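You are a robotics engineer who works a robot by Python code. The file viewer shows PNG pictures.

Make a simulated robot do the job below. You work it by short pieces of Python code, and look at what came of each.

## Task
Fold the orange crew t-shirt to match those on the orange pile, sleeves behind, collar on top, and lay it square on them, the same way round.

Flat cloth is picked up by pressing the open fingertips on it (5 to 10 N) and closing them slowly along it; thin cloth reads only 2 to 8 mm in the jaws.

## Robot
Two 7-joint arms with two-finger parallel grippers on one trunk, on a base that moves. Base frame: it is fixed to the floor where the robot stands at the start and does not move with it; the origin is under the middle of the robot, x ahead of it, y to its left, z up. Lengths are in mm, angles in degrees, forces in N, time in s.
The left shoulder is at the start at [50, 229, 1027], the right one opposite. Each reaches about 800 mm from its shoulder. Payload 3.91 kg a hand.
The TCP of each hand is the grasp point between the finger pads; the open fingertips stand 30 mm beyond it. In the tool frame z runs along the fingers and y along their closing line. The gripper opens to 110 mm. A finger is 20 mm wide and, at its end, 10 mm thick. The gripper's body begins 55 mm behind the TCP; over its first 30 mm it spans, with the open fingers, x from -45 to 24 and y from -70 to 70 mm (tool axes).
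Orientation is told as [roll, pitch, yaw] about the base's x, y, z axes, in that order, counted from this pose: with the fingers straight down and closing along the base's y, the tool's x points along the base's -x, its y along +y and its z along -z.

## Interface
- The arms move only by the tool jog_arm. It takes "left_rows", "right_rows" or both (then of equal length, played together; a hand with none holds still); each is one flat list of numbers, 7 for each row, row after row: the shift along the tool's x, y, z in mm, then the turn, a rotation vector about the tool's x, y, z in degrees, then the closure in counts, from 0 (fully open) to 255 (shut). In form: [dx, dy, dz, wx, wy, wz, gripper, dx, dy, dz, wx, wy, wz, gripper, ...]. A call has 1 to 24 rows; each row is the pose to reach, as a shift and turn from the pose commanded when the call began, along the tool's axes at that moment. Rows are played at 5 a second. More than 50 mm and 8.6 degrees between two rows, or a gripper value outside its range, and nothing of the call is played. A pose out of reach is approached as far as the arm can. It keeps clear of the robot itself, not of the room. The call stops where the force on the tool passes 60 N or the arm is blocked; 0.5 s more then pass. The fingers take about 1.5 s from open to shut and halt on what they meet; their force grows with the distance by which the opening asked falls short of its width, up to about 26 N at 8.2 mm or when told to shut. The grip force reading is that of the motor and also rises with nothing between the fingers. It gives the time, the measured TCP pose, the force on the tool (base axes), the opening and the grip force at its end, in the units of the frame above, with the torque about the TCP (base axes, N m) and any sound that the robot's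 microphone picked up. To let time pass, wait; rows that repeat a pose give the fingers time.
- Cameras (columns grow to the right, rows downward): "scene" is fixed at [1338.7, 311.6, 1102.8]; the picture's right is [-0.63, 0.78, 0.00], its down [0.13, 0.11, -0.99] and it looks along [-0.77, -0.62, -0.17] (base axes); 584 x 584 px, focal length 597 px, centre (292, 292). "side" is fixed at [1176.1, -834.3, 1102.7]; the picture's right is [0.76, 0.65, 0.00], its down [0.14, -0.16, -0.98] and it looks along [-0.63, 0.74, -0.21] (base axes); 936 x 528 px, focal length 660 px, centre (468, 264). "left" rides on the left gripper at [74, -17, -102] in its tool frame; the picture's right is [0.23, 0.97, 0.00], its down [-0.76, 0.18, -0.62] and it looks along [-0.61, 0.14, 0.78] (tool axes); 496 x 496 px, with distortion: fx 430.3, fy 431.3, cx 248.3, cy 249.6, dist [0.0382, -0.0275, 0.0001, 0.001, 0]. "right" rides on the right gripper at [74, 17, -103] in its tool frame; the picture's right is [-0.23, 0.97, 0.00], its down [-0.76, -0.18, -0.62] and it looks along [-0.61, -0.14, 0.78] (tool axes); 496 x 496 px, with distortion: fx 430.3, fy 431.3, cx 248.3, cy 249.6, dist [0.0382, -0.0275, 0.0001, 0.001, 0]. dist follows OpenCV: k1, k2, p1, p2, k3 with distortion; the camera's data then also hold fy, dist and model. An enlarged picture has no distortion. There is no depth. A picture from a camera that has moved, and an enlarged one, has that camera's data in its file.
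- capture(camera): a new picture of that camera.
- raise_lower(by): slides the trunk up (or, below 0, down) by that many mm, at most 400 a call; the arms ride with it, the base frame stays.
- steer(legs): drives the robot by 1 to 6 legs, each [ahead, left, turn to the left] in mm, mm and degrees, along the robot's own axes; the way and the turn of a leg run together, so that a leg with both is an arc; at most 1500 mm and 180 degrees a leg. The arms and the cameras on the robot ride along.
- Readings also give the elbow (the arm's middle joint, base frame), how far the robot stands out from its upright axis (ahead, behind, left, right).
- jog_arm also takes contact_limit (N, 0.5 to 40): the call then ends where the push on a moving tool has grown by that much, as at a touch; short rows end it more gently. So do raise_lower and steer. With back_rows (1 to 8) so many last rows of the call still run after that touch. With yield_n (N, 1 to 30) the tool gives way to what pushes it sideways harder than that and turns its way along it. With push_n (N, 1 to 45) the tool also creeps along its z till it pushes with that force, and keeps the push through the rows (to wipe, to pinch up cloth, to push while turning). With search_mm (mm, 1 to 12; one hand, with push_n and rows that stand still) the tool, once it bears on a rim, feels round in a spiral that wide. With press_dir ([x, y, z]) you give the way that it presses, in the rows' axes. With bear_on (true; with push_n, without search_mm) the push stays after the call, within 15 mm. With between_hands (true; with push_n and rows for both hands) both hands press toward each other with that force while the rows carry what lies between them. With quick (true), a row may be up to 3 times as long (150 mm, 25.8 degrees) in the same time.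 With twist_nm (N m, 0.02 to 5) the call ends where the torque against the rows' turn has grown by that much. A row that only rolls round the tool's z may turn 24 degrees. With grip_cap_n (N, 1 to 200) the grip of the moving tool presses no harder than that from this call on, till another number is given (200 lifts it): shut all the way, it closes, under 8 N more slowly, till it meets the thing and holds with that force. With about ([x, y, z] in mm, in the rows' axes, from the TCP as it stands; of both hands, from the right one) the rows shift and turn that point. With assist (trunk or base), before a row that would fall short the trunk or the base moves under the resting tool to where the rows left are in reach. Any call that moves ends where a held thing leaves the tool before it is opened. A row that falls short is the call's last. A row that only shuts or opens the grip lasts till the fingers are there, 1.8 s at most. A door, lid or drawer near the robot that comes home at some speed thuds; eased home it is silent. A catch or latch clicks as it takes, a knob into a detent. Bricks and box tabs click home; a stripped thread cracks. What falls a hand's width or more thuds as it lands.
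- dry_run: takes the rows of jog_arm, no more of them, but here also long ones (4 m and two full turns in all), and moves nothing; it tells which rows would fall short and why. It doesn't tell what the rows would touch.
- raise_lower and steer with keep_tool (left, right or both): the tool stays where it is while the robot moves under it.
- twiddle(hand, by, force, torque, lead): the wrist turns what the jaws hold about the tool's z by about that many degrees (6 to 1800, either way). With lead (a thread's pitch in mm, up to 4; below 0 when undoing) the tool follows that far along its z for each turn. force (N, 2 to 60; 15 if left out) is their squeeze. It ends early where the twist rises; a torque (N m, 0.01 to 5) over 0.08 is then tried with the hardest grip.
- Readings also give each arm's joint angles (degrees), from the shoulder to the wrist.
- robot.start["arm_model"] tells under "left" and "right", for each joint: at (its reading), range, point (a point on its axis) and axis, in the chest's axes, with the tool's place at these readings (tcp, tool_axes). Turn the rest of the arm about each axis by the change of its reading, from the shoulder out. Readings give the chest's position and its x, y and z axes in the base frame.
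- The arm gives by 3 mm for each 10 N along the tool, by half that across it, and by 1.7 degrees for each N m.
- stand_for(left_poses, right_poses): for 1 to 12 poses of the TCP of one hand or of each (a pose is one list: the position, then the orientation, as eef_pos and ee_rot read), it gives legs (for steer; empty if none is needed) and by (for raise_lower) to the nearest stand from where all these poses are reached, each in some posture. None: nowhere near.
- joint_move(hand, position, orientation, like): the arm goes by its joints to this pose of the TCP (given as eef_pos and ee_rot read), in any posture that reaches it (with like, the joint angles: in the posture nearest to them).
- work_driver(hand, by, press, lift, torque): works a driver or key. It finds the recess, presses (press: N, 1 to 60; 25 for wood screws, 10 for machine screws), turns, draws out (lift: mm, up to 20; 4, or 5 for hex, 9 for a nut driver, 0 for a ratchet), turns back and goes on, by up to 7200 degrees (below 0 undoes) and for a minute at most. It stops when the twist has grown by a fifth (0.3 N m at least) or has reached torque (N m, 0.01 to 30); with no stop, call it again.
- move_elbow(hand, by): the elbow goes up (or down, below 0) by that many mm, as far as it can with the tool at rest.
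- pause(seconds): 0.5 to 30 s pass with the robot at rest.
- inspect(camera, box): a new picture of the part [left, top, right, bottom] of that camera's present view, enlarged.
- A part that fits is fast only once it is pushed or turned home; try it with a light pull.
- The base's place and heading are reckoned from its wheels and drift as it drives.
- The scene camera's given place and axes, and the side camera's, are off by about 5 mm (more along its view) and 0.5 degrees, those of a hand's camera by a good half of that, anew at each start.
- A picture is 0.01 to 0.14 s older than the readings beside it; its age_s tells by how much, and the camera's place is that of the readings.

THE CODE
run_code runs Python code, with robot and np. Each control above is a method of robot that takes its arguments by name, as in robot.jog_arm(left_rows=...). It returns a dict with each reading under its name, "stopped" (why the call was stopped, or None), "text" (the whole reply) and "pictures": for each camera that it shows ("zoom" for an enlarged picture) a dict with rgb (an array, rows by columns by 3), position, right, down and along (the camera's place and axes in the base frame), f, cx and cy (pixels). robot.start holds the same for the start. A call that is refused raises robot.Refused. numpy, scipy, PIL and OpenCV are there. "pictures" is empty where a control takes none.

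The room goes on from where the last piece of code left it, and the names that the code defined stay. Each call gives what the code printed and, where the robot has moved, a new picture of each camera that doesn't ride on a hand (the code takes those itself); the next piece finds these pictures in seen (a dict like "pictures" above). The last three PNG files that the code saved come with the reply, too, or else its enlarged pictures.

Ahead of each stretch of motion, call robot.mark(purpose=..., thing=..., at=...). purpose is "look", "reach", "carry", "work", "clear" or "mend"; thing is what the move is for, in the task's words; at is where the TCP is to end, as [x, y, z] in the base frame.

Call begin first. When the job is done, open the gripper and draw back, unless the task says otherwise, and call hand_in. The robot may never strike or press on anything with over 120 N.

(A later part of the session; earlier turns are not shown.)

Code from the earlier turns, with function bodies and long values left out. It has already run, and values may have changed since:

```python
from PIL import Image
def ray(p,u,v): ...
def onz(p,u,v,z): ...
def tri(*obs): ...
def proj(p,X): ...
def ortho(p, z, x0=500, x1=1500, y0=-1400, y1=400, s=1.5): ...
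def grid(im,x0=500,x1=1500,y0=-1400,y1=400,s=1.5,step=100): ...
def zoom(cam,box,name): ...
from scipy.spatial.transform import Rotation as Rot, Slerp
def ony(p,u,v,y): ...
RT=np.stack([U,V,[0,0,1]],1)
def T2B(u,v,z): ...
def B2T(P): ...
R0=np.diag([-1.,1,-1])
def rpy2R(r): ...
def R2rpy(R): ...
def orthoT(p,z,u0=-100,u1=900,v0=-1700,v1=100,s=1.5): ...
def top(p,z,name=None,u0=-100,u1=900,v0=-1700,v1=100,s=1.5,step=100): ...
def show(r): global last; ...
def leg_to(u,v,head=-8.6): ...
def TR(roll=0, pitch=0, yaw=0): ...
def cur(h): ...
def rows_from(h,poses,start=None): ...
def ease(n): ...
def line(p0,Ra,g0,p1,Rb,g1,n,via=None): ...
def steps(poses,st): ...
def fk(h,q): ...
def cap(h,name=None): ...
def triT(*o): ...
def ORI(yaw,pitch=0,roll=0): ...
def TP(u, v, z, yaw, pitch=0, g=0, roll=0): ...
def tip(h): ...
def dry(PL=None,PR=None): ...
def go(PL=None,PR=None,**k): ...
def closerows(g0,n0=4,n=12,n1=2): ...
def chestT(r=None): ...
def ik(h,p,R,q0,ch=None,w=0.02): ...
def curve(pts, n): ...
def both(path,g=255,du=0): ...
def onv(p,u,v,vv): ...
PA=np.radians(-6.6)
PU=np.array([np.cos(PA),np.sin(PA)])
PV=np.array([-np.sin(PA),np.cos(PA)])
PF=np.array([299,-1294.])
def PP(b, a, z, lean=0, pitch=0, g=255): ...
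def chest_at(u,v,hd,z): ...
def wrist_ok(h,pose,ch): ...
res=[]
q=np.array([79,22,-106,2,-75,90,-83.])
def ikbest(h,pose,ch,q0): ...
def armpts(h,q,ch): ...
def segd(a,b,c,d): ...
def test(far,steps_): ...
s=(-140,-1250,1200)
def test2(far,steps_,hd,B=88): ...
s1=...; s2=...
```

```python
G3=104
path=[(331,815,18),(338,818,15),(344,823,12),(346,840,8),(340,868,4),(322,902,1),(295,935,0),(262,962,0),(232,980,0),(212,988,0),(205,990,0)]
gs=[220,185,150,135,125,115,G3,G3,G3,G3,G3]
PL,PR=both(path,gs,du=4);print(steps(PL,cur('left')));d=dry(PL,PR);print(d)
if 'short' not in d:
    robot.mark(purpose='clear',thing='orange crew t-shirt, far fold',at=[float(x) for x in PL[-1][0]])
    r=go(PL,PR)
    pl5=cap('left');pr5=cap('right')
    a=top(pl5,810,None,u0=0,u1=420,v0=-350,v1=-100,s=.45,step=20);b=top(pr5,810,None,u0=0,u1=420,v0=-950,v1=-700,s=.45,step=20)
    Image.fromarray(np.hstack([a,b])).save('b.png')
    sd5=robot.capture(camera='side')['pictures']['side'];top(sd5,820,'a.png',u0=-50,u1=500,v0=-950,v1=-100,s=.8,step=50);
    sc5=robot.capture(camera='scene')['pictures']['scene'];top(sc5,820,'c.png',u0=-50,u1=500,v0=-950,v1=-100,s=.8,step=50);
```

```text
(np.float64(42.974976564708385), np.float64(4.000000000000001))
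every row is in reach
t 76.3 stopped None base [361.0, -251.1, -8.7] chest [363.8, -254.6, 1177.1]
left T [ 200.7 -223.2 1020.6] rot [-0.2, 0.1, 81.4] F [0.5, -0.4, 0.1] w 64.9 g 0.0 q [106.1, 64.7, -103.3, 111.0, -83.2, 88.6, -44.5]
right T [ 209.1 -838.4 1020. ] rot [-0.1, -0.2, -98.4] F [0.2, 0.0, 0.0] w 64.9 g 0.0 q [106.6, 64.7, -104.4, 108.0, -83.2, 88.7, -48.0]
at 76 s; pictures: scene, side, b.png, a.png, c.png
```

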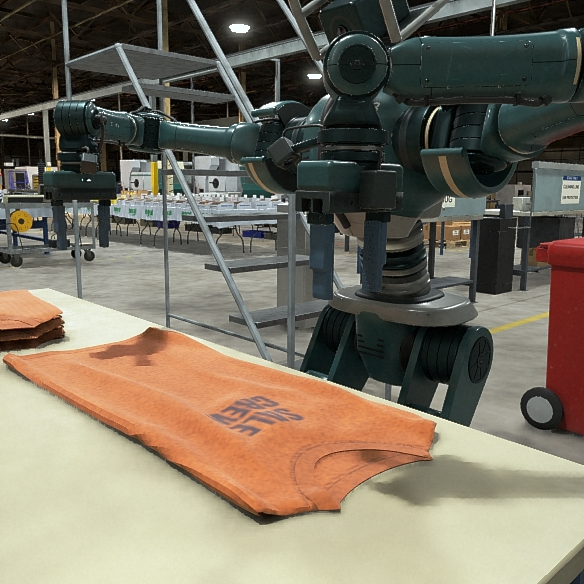

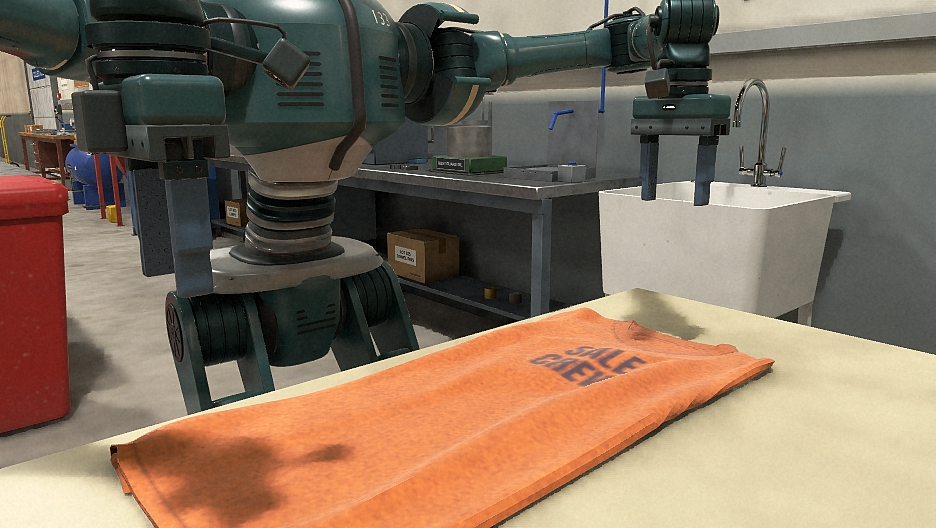

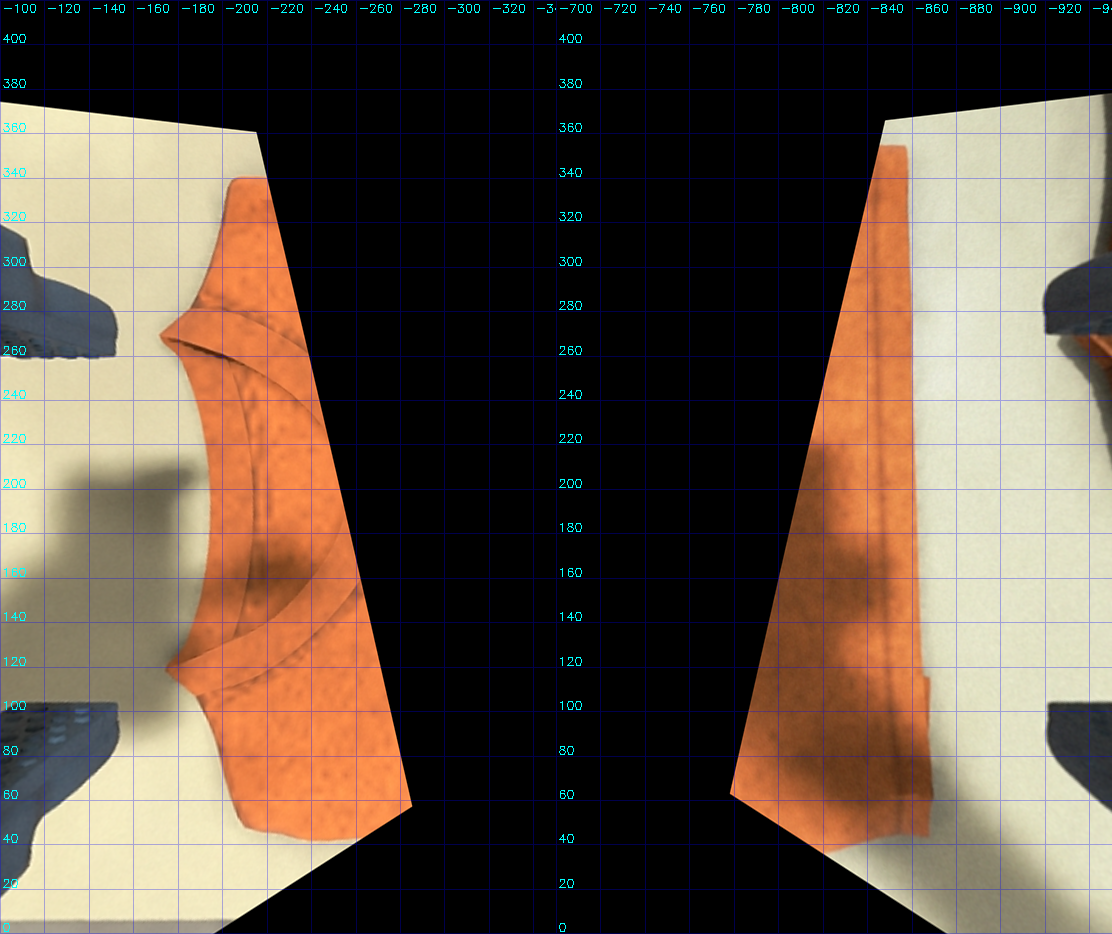

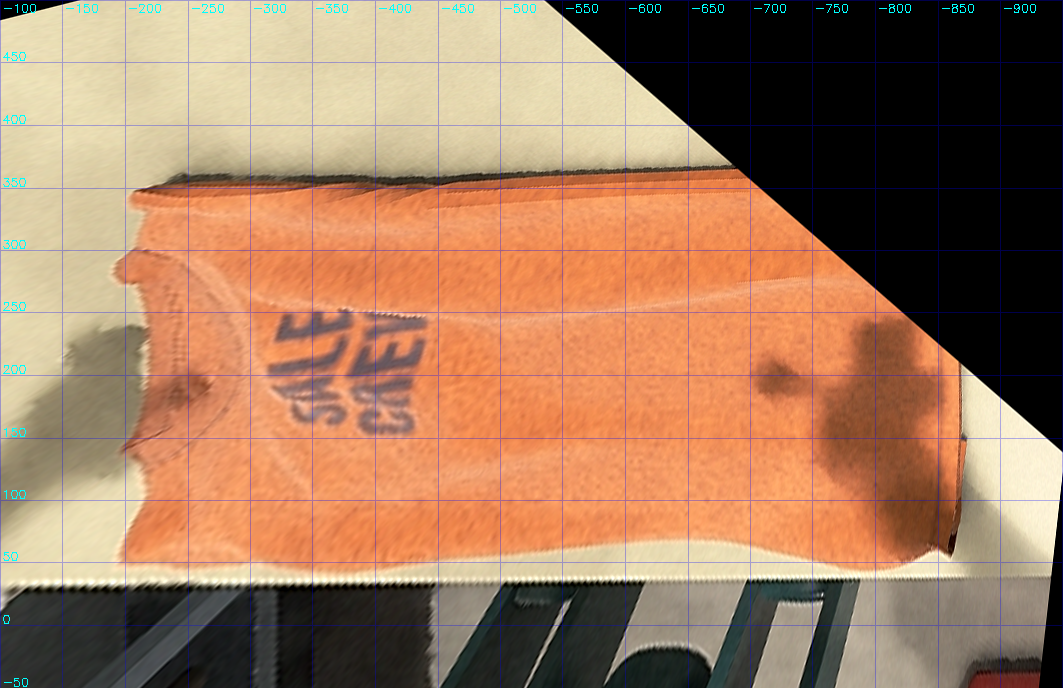

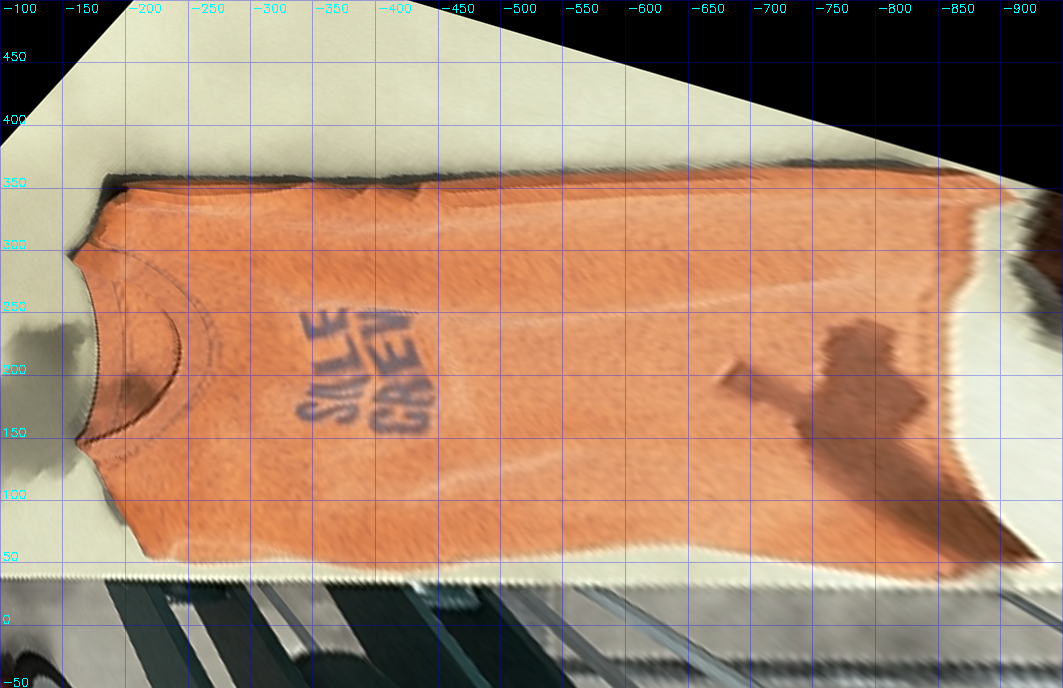

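```python
zoom('scene',[200,440,360,560],'z1.png');zoom('scene',[0,315,98,413],'z2.png');zoom('side',[640,320,800,410],'z3.png')
print('far shoulder corner',triT((sd5,772,361),(sc5,262,513)))
print('far hem corner',triT((sc5,8,354),(pr5,*proj(pr5,T2B(353,-857,810))[:2])))
```

```text
far shoulder corner (array([ 343.8, -203.7,  817. ]), [0.7, 0.7])
far hem corner (array([ 352.3, -854.6,  829.4]), [7.1, 7.1])
at 76 s; pictures: z1.png, z2.png, z3.png
```

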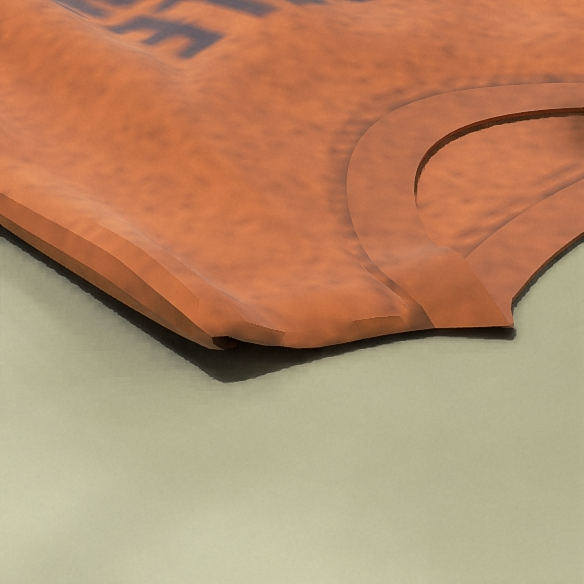

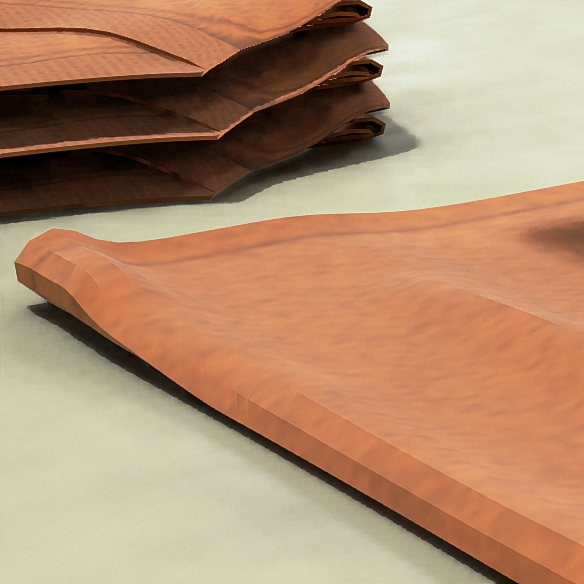

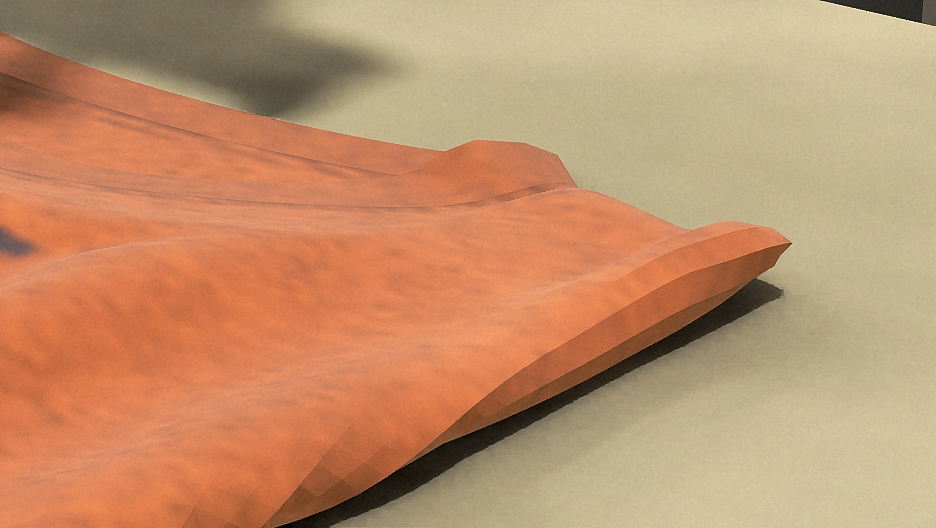

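```python
VL,VR=-228,-835;G4=166
pl=TP(330,VL,820,90,8);pr=TP(344,VR,824,-90,8)
robot.mark(purpose='mend',thing='orange crew t-shirt, folded 30 mm too wide: take the far crease again',at=[float(x) for x in TP(330,VL,804,90,8)[0]])
PL=line(*cur('left'),G3,pl[0],pl[1],G4,8,via=TP(330,VL,950,90,8)[0]);PR=line(*cur('right'),G3,pr[0],pr[1],G4,8,via=TP(344,VR,950,-90,8)[0])
print(steps(PL,cur('left')));d=dry(PL,PR);print(d)
if 'short' not in d:
    r=go(PL,PR);print(tip('left'),tip('right'))
    pl3=cap('left','l.png');pr3=cap('right','r.png');zoom('scene',[180,420,340,560],'z1.png')
```

```text
(np.float64(33.96311706524879), np.float64(1.2653282943311457))
every row is in reach
t 78.6 stopped None base [361.0, -251.1, -8.7] chest [364.1, -254.5, 1175.4]
left T [ 333.7 -228.   848.9] rot [8.2, 0.2, 81.2] F [0.2, -0.5, -0.4] w 37.7 g 0.0 q [83.2, 34.6, -106.5, 58.1, -80.4, 77.3, -67.9]
right T [ 348.7 -834.   853.3] rot [-8.2, 0.4, -98.4] F [0.1, -0.1, 0.0] w 37.7 g 0.0 q [82.9, 32.4, -106.0, 50.7, -79.0, 78.7, -73.3]
[ 329.5 -228.   819.2] [ 344.5 -833.8  823.6]
at 79 s; pictures: scene, side, l.png, r.png, z1.png
```

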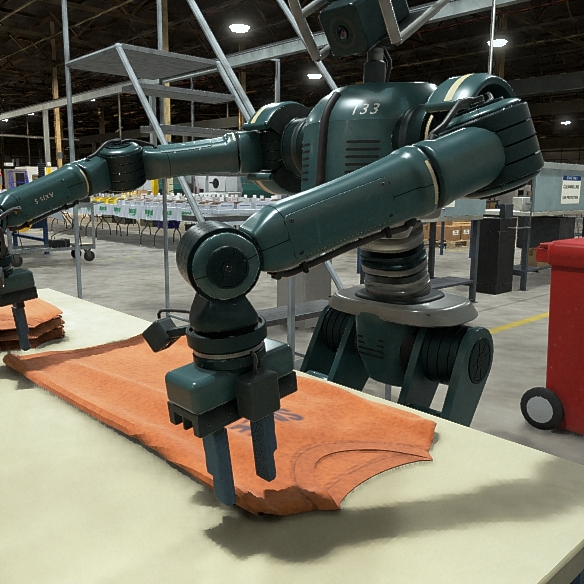

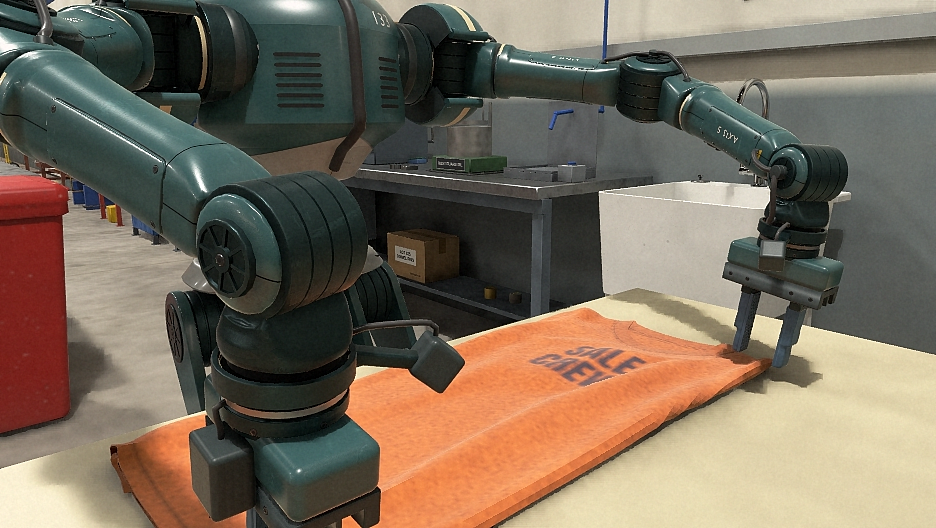

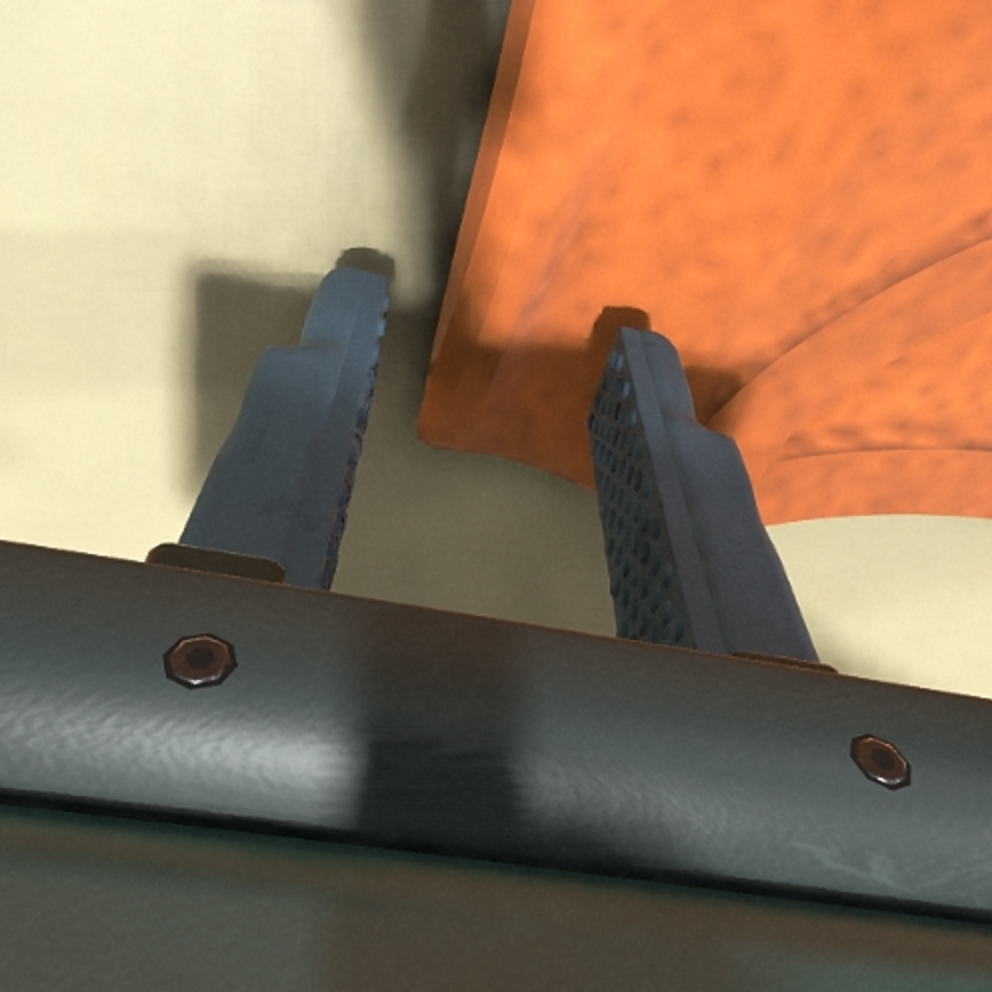

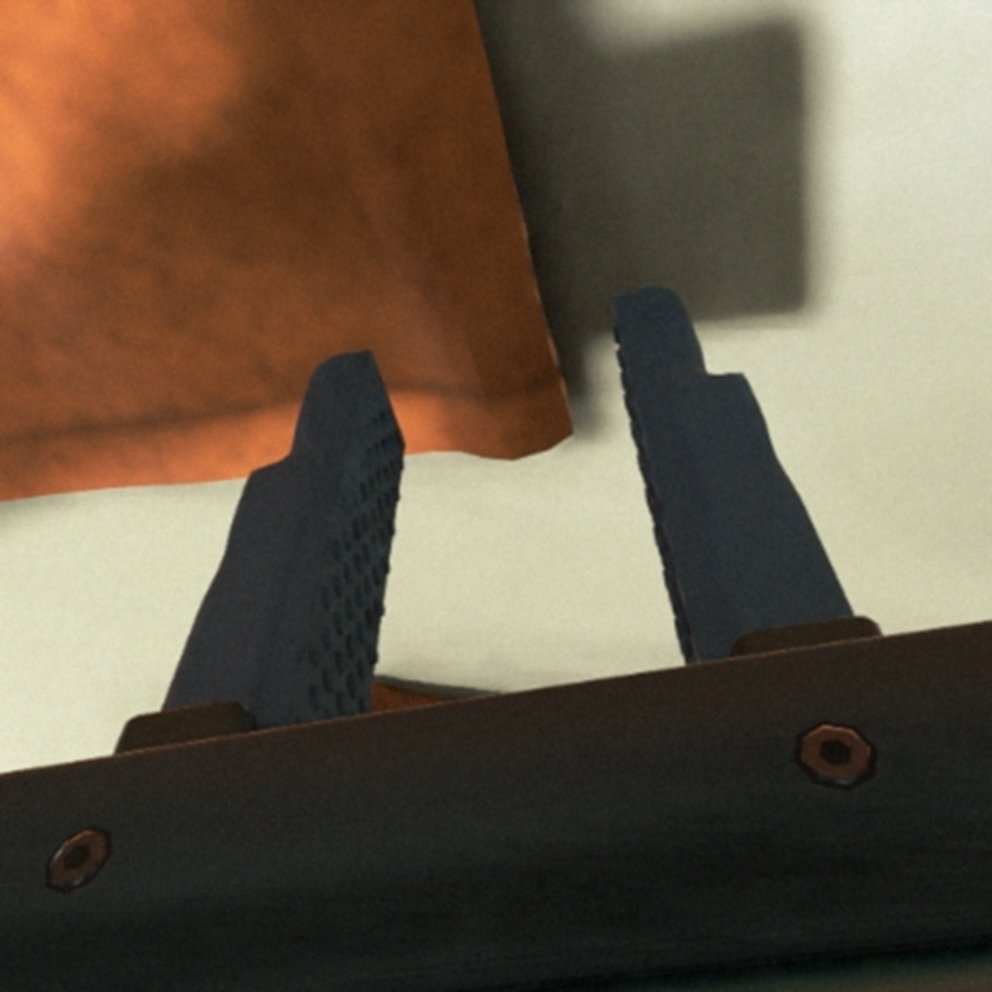

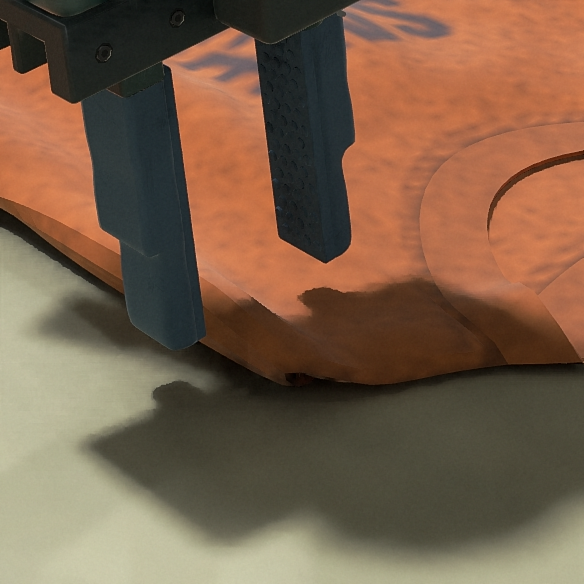

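```python
pl=TP(331,VL,809,90,8);pr=TP(345,VR,809,-90,8)
go(line(*cur('left'),G4,pl[0],pl[1],G4,2),line(*cur('right'),G4,pr[0],pr[1],G4,2))
r=robot.jog_arm(left_rows=[0,0,0,0,0,0,G4]*5,right_rows=[0,0,0,0,0,0,G4]*5,push_n=6);show(r);print(tip('left'),tip('right'))
if min(r['left_force'][2],r['right_force'][2])>4:
    r=robot.jog_arm(left_rows=closerows(G4,0,6,1),right_rows=closerows(G4,0,6,1),push_n=6);show(r);print(tip('left'),tip('right'))
pl3=cap('left','l.png');pr3=cap('right','r.png');zoom('scene',[180,420,340,560],'z1.png');
```

```text
t 79.5 stopped None base [361.0, -251.1, -8.7] chest [364.1, -254.5, 1175.4]
left T [ 335.6 -227.7  838.6] rot [8.0, -0.1, 81.6] F [0.1, -0.3, -0.3] w 37.7 g 0.1 q [82.0, 33.7, -106.6, 56.4, -80.7, 76.4, -68.2]
right T [ 349.2 -835.3  838.7] rot [-7.8, 0.1, -98.9] F [0.0, 0.0, 0.1] w 37.7 g 0.0 q [81.3, 31.6, -106.1, 49.1, -79.5, 77.1, -73.5]
t 80.6 stopped None base [361.0, -251.1, -8.7] chest [362.7, -254.5, 1175.8]
left T [ 334.3 -228.2  831.4] rot [7.7, -0.1, 81.5] F [-0.4, -0.3, 7.1] w 37.7 g 0.1 q [81.1, 33.5, -106.6, 56.0, -81.0, 75.3, -68.3]
right T [ 347.6 -835.5  832. ] rot [-7.6, 0.0, -98.9] F [-0.4, -0.1, 5.8] w 37.7 g 0.0 q [80.5, 31.4, -106.1, 48.6, -79.7, 76.2, -73.6]
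[ 330.3 -228.1  801.7] [ 343.7 -835.5  802.3]
t 88.1 stopped None base [361.0, -251.1, -8.7] chest [362.8, -254.4, 1175.5]
left T [ 333.4 -228.7  831.4] rot [7.9, 0.0, 81.6] F [-0.1, -0.2, 5.6] w 7.5 g 7.5 q [81.1, 33.5, -106.4, 56.0, -81.0, 75.5, -68.2]
right T [ 347.4 -835.   831.5] rot [-8.2, -0.3, -98.9] F [-1.6, -0.2, 6.3] w 8.2 g 5.8 q [80.4, 30.9, -106.2, 48.0, -79.6, 76.8, -73.7]
[ 329.3 -228.7  801.7] [ 343.1 -835.2  801.8]
at 88 s; pictures: scene, side, l.png, r.png, z1.png
```

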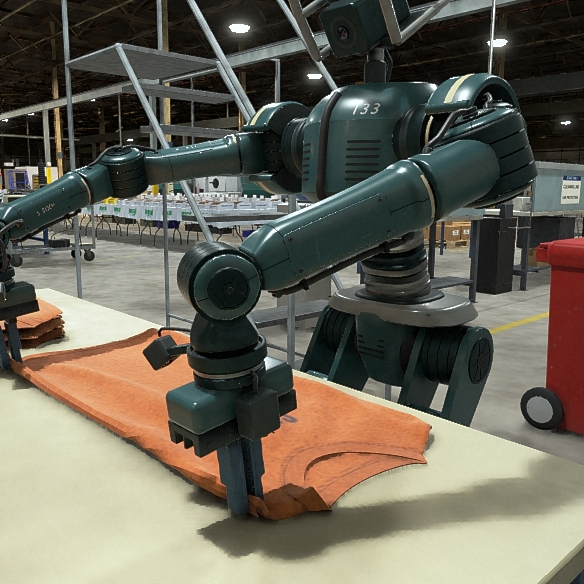

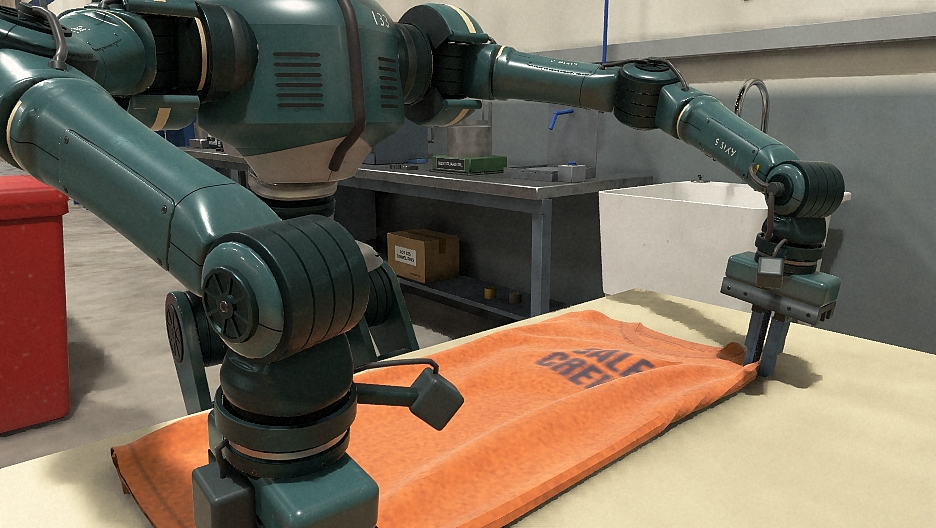

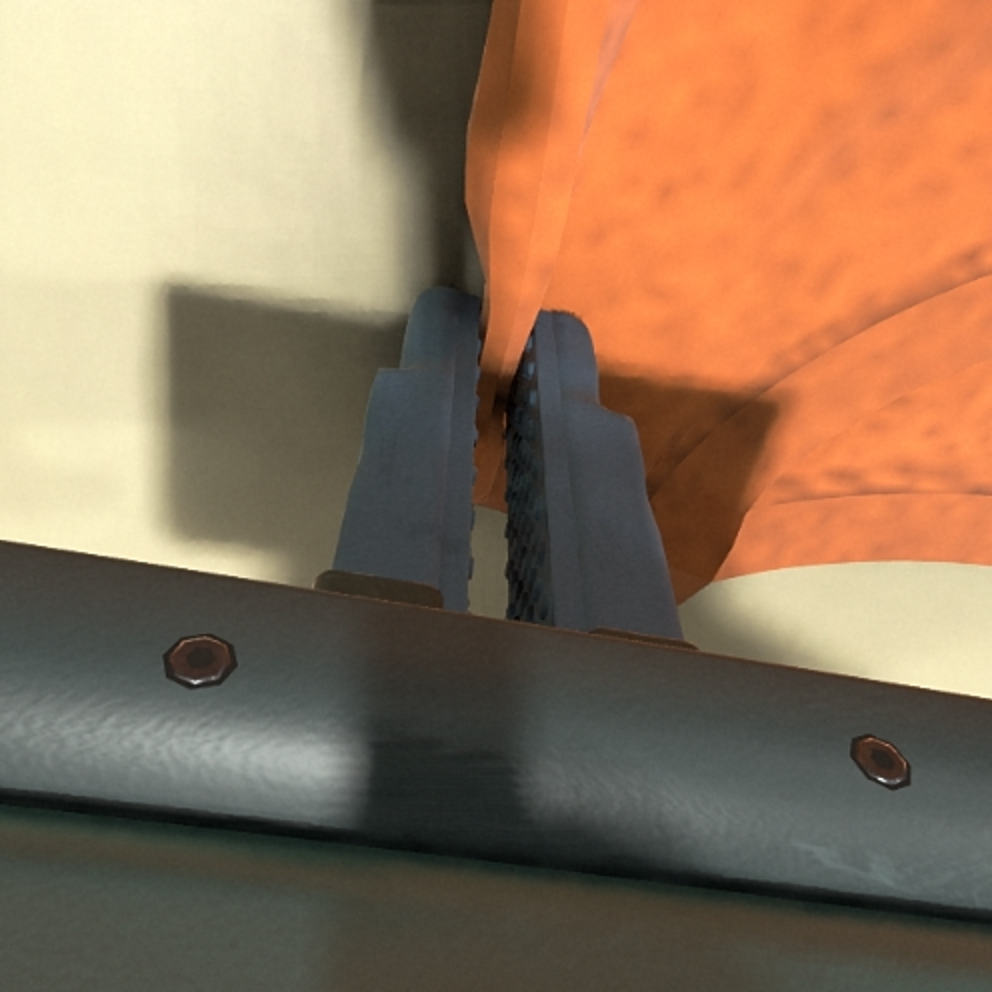

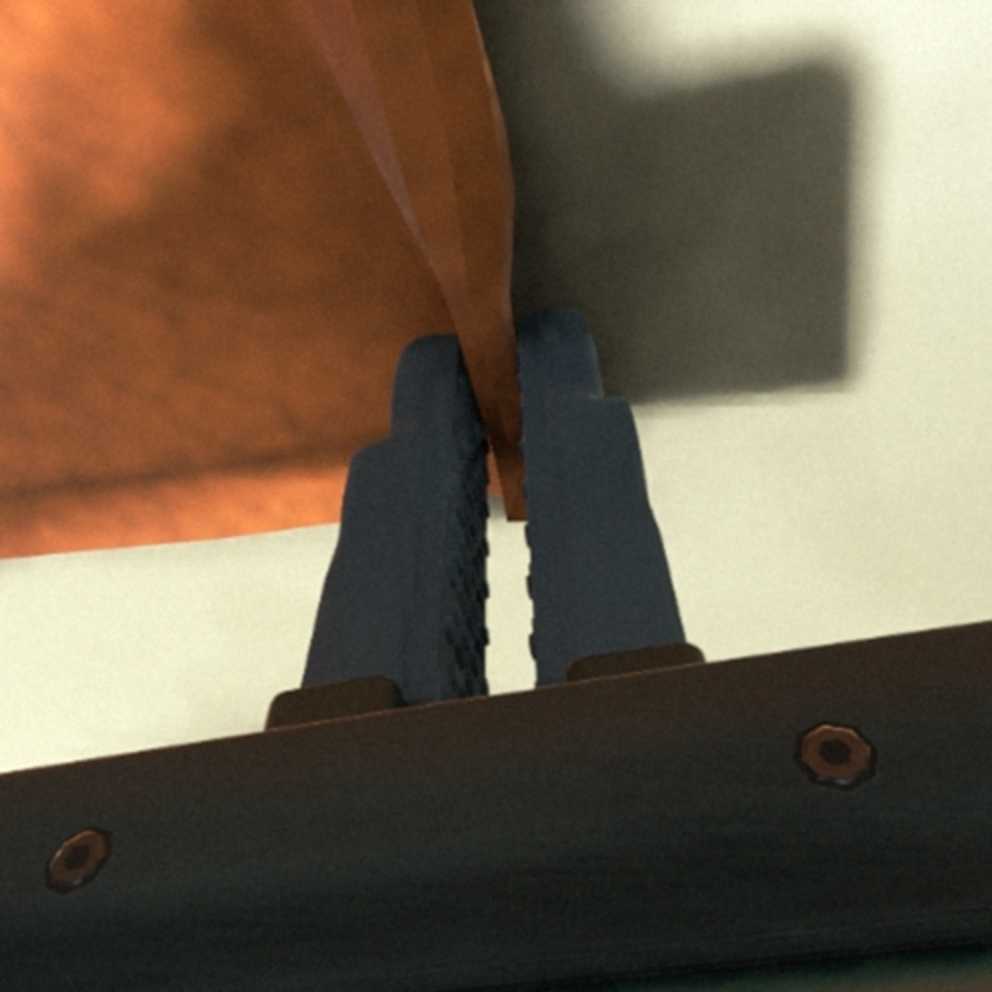

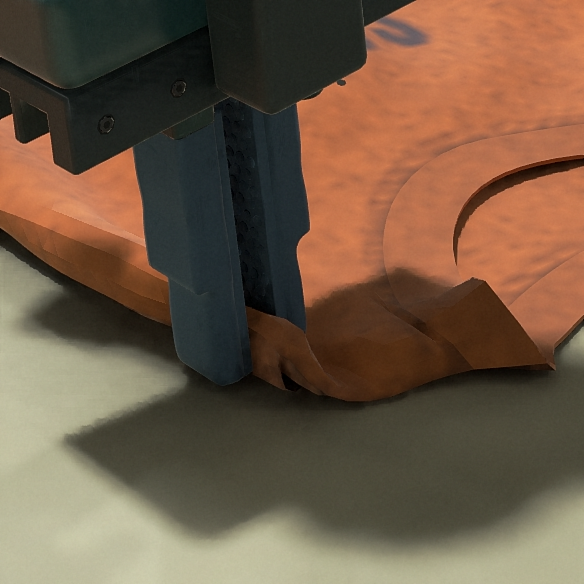

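```python
VL,VR=-227.5,-836.5
p=curve([(336,800,8),(305,850,8),(240,915,8),(160,990,8),(95,1045,8),(58,1075,8)],20)
PL,PR=both(p,du=6);print(dry(PL,PR))
for end in [[(35,1085,8),(15,1075,8),(15,1050,8)],[(35,1085,4),(15,1075,4),(15,1050,4)],[(35,1085,12),(15,1075,12),(15,1050,12)]]:
    print(end,dry(*both([(336,820,8),(240,915,8),(95,1045,8)]+end,du=3)))
```

```text
every row is in reach
[(35, 1085, 8), (15, 1075, 8), (15, 1050, 8)] every row is in reach
[(35, 1085, 4), (15, 1075, 4), (15, 1050, 4)] every row is in reach
[(35, 1085, 12), (15, 1075, 12), (15, 1050, 12)] every row is in reach
at 88 s; pictures: scene, side
```

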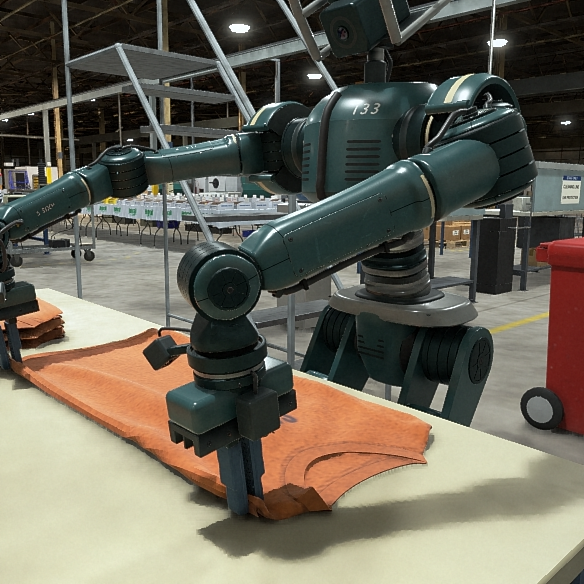

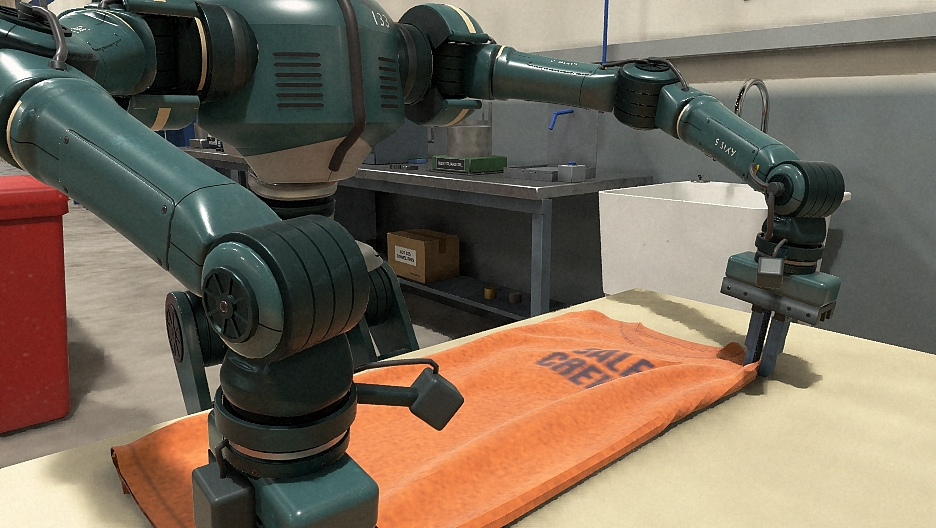

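```python
robot.mark(purpose='mend',thing='orange crew t-shirt, lift the body off the near flap to narrow the fold',at=[float(x) for x in PL[-1][0]])
r=go(PL,PR)
sc4,sd4=[robot.capture(camera=c)['pictures'][c] for c in ('scene','side')]
za=zoom('side',[70,380,290,504],'z1.png');zb=zoom('scene',[215,300,475,480],'z2.png');zc=zoom('side',[440,260,660,404],'z3.png')
```

```text
t 92.6 stopped None base [361.0, -251.1, -8.7] chest [363.9, -254.8, 1178.5]
left T [  56.9 -228.  1102. ] rot [7.9, -0.2, 81.3] F [0.2, -0.8, -0.8] w 3.7 g 26.0 q [117.4, 77.6, -93.9, 132.1, -63.2, 107.3, -31.7]
right T [  66.7 -838.1 1100.2] rot [-7.8, 0.0, -98.6] F [0.3, 0.5, -0.4] w 3.4 g 26.1 q [115.3, 79.6, -92.8, 129.3, -65.7, 108.7, -36.4]
at 94 s; pictures: scene, side, z1.png, z2.png, z3.png
```

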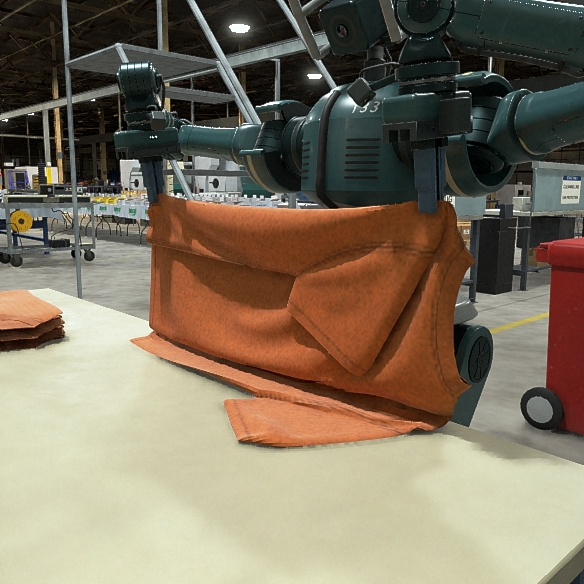

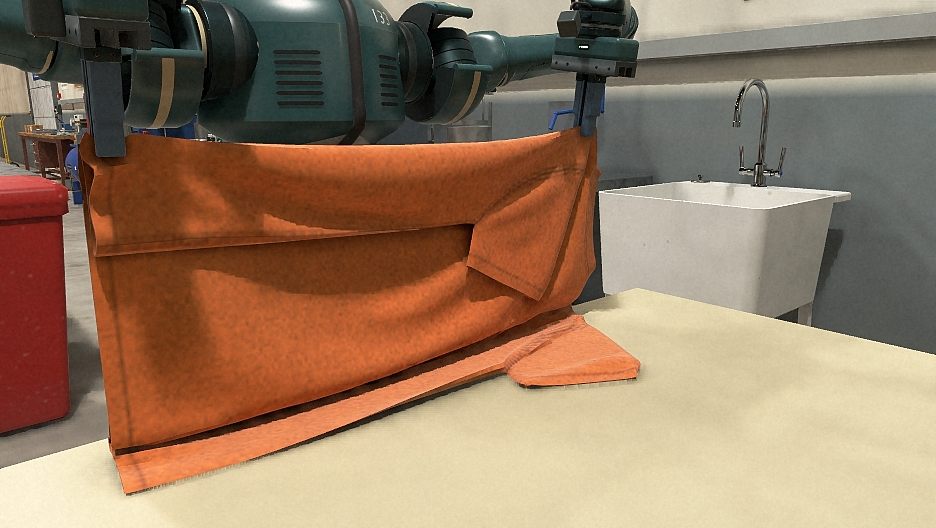

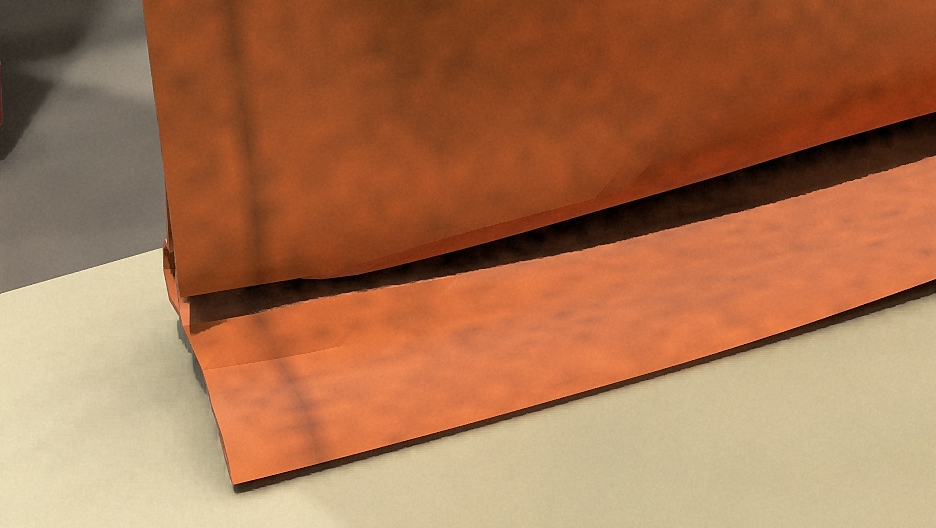

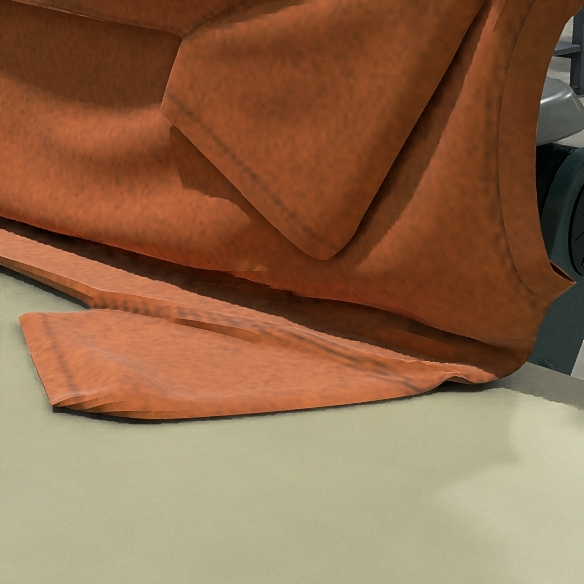

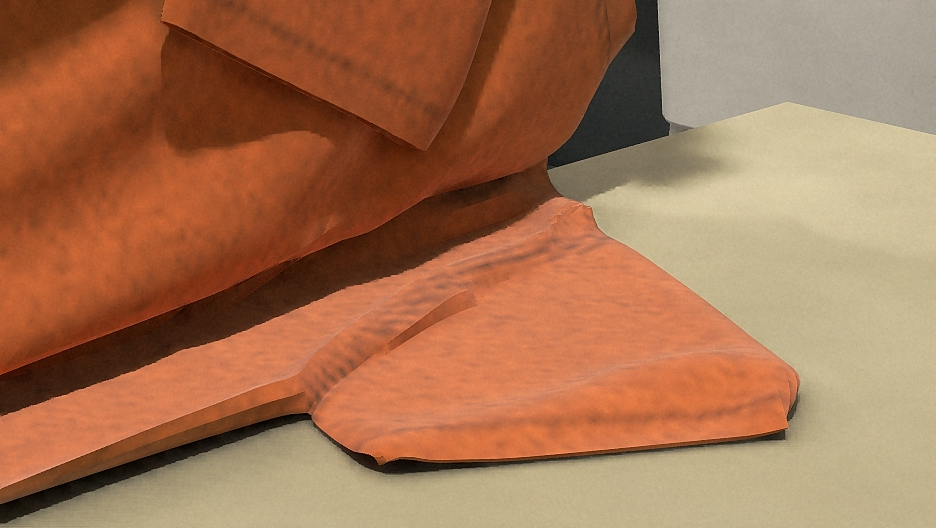

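```python
print('near sleeve low',triT((sd4,527,388),(sc4,224,400)),'near sleeve tip',triT((sd4,637,379),(sc4,239,441)))
print('near flap hem corner',triT((sd4,127,494),(sc4,131,340)),'far sleeve tip',triT((sd4,541,301),(sc4,362,376)))
base=[(58,1072,8),(42,1076,8),(24,1073,8),(17,1060,8),(23,1046,9),(38,1034,10),(80,1000,12),(150,935,15),(220,868,18),(283,812,18)]
pth=np.array(base[1:5]+curve(base[4:],20).tolist())
offR=np.r_[3,-4,-9,[-11]*21];offL=np.r_[-4,-3,-1,[0]*21]
PL=[TP(p[0]+o,VL,p[1],90,p[2],255) for p,o in zip(pth,offL)];PR=[TP(p[0]+o,VR,p[1],-90,p[2],255) for p,o in zip(pth,offR)]
print(pth,len(PL),steps(PL,cur('left')));print(dry(PL,PR))
```

```text
near sleeve low (array([ 192.6, -473. ,  812. ]), [2.2, 2.2]) near sleeve tip (array([ 255.8, -354.7,  809.2]), [1.1, 1.1])
near flap hem corner (array([ 130. , -867.8,  812.8]), [3.2, 3.2]) far sleeve tip (array([  73.7, -322.1,  858.4]), [0.7, 0.7])
[[  42.  1076.     8. ]
 [  24.  1073.     8. ]
 [  17.  1060.     8. ]
 [  23.  1046.     9. ]
 [  30.8 1039.7    9.5]
 [  40.5 1032.    10.1]
 [  51.8 1023.    10.7]
 [  64.6 1012.8   11.3]
 [  78.4 1001.4   11.9]
 [  92.8  988.8   12.6]
 [ 107.7  975.1   13.2]
 [ 123.   960.6   13.9]
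 [ 138.7  945.8   14.5]
 [ 154.5  930.7   15.2]
 [ 170.3  915.6   16. ]
 [ 185.7  900.6   16.9]
 [ 200.9  886.    17.6]
 [ 215.6  872.1   18. ]
 [ 229.7  859.1   18. ]
 [ 243.   847.1   18. ]
 [ 255.2  836.2   18. ]
 [ 266.1  826.7   18. ]
 [ 275.4  818.5   18. ]
 [ 283.   812.    18. ]] 24 (np.float64(22.222186678643496), np.float64(0.9999999999999992))
every row is in reach
at 94 s; pictures: scene, side
```

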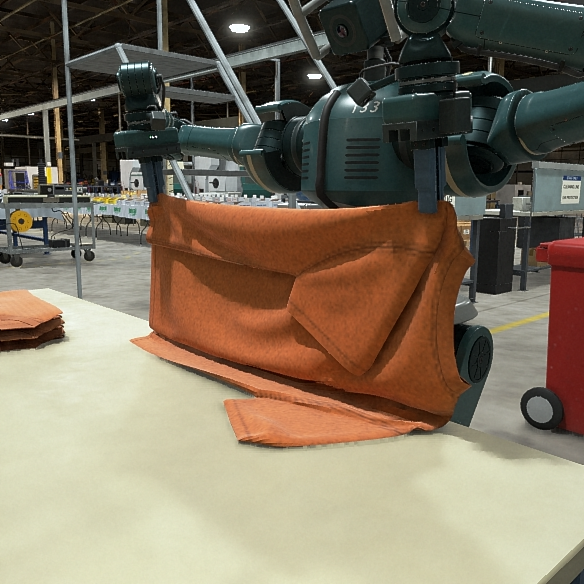

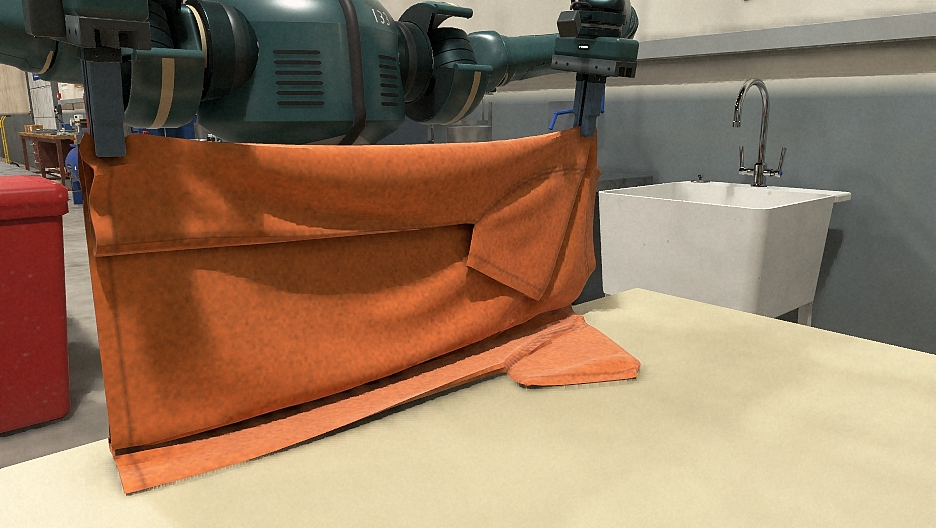

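```python
pth=np.array([(46,1075,8),(33,1075,8),(24,1068,8),(22,1058,8),(26,1048,9)]);offL=[-2,0,2,4,6];offR=[3,-2,-6,-8,-8]
PL=[TP(p[0]+o,VL,p[1],90,p[2],255) for p,o in zip(pth,offL)];PR=[TP(p[0]+o,VR,p[1],-90,p[2],255) for p,o in zip(pth,offR)]
robot.mark(purpose='mend',thing='orange crew t-shirt, roll the near fold further under',at=[float(x) for x in PL[-1][0]])
r=go(PL,PR)
sc4,sd4=[robot.capture(camera=c)['pictures'][c] for c in ('scene','side')]
za=zoom('side',[70,400,210,500],'z1.png');zb=zoom('scene',[360,340,500,460],'z2.png');pr3=cap('right','r.png')
```

```text
t 95.5 stopped None base [361.0, -251.1, -8.7] chest [363.8, -254.7, 1178.5]
left T [  36.5 -226.6 1076.6] rot [9.4, 0.2, 81.3] F [-0.2, -0.2, -0.7] w 3.7 g 26.1 q [114.2, 81.6, -94.7, 136.9, -65.1, 105.4, -31.6]
right T [  22.5 -836.  1077.3] rot [-8.8, 0.3, -98.7] F [-0.1, 0.4, -0.1] w 3.4 g 25.8 q [113.3, 86.7, -92.0, 138.7, -65.3, 107.6, -34.2]
at 97 s; pictures: scene, side, z1.png, z2.png, r.png
```

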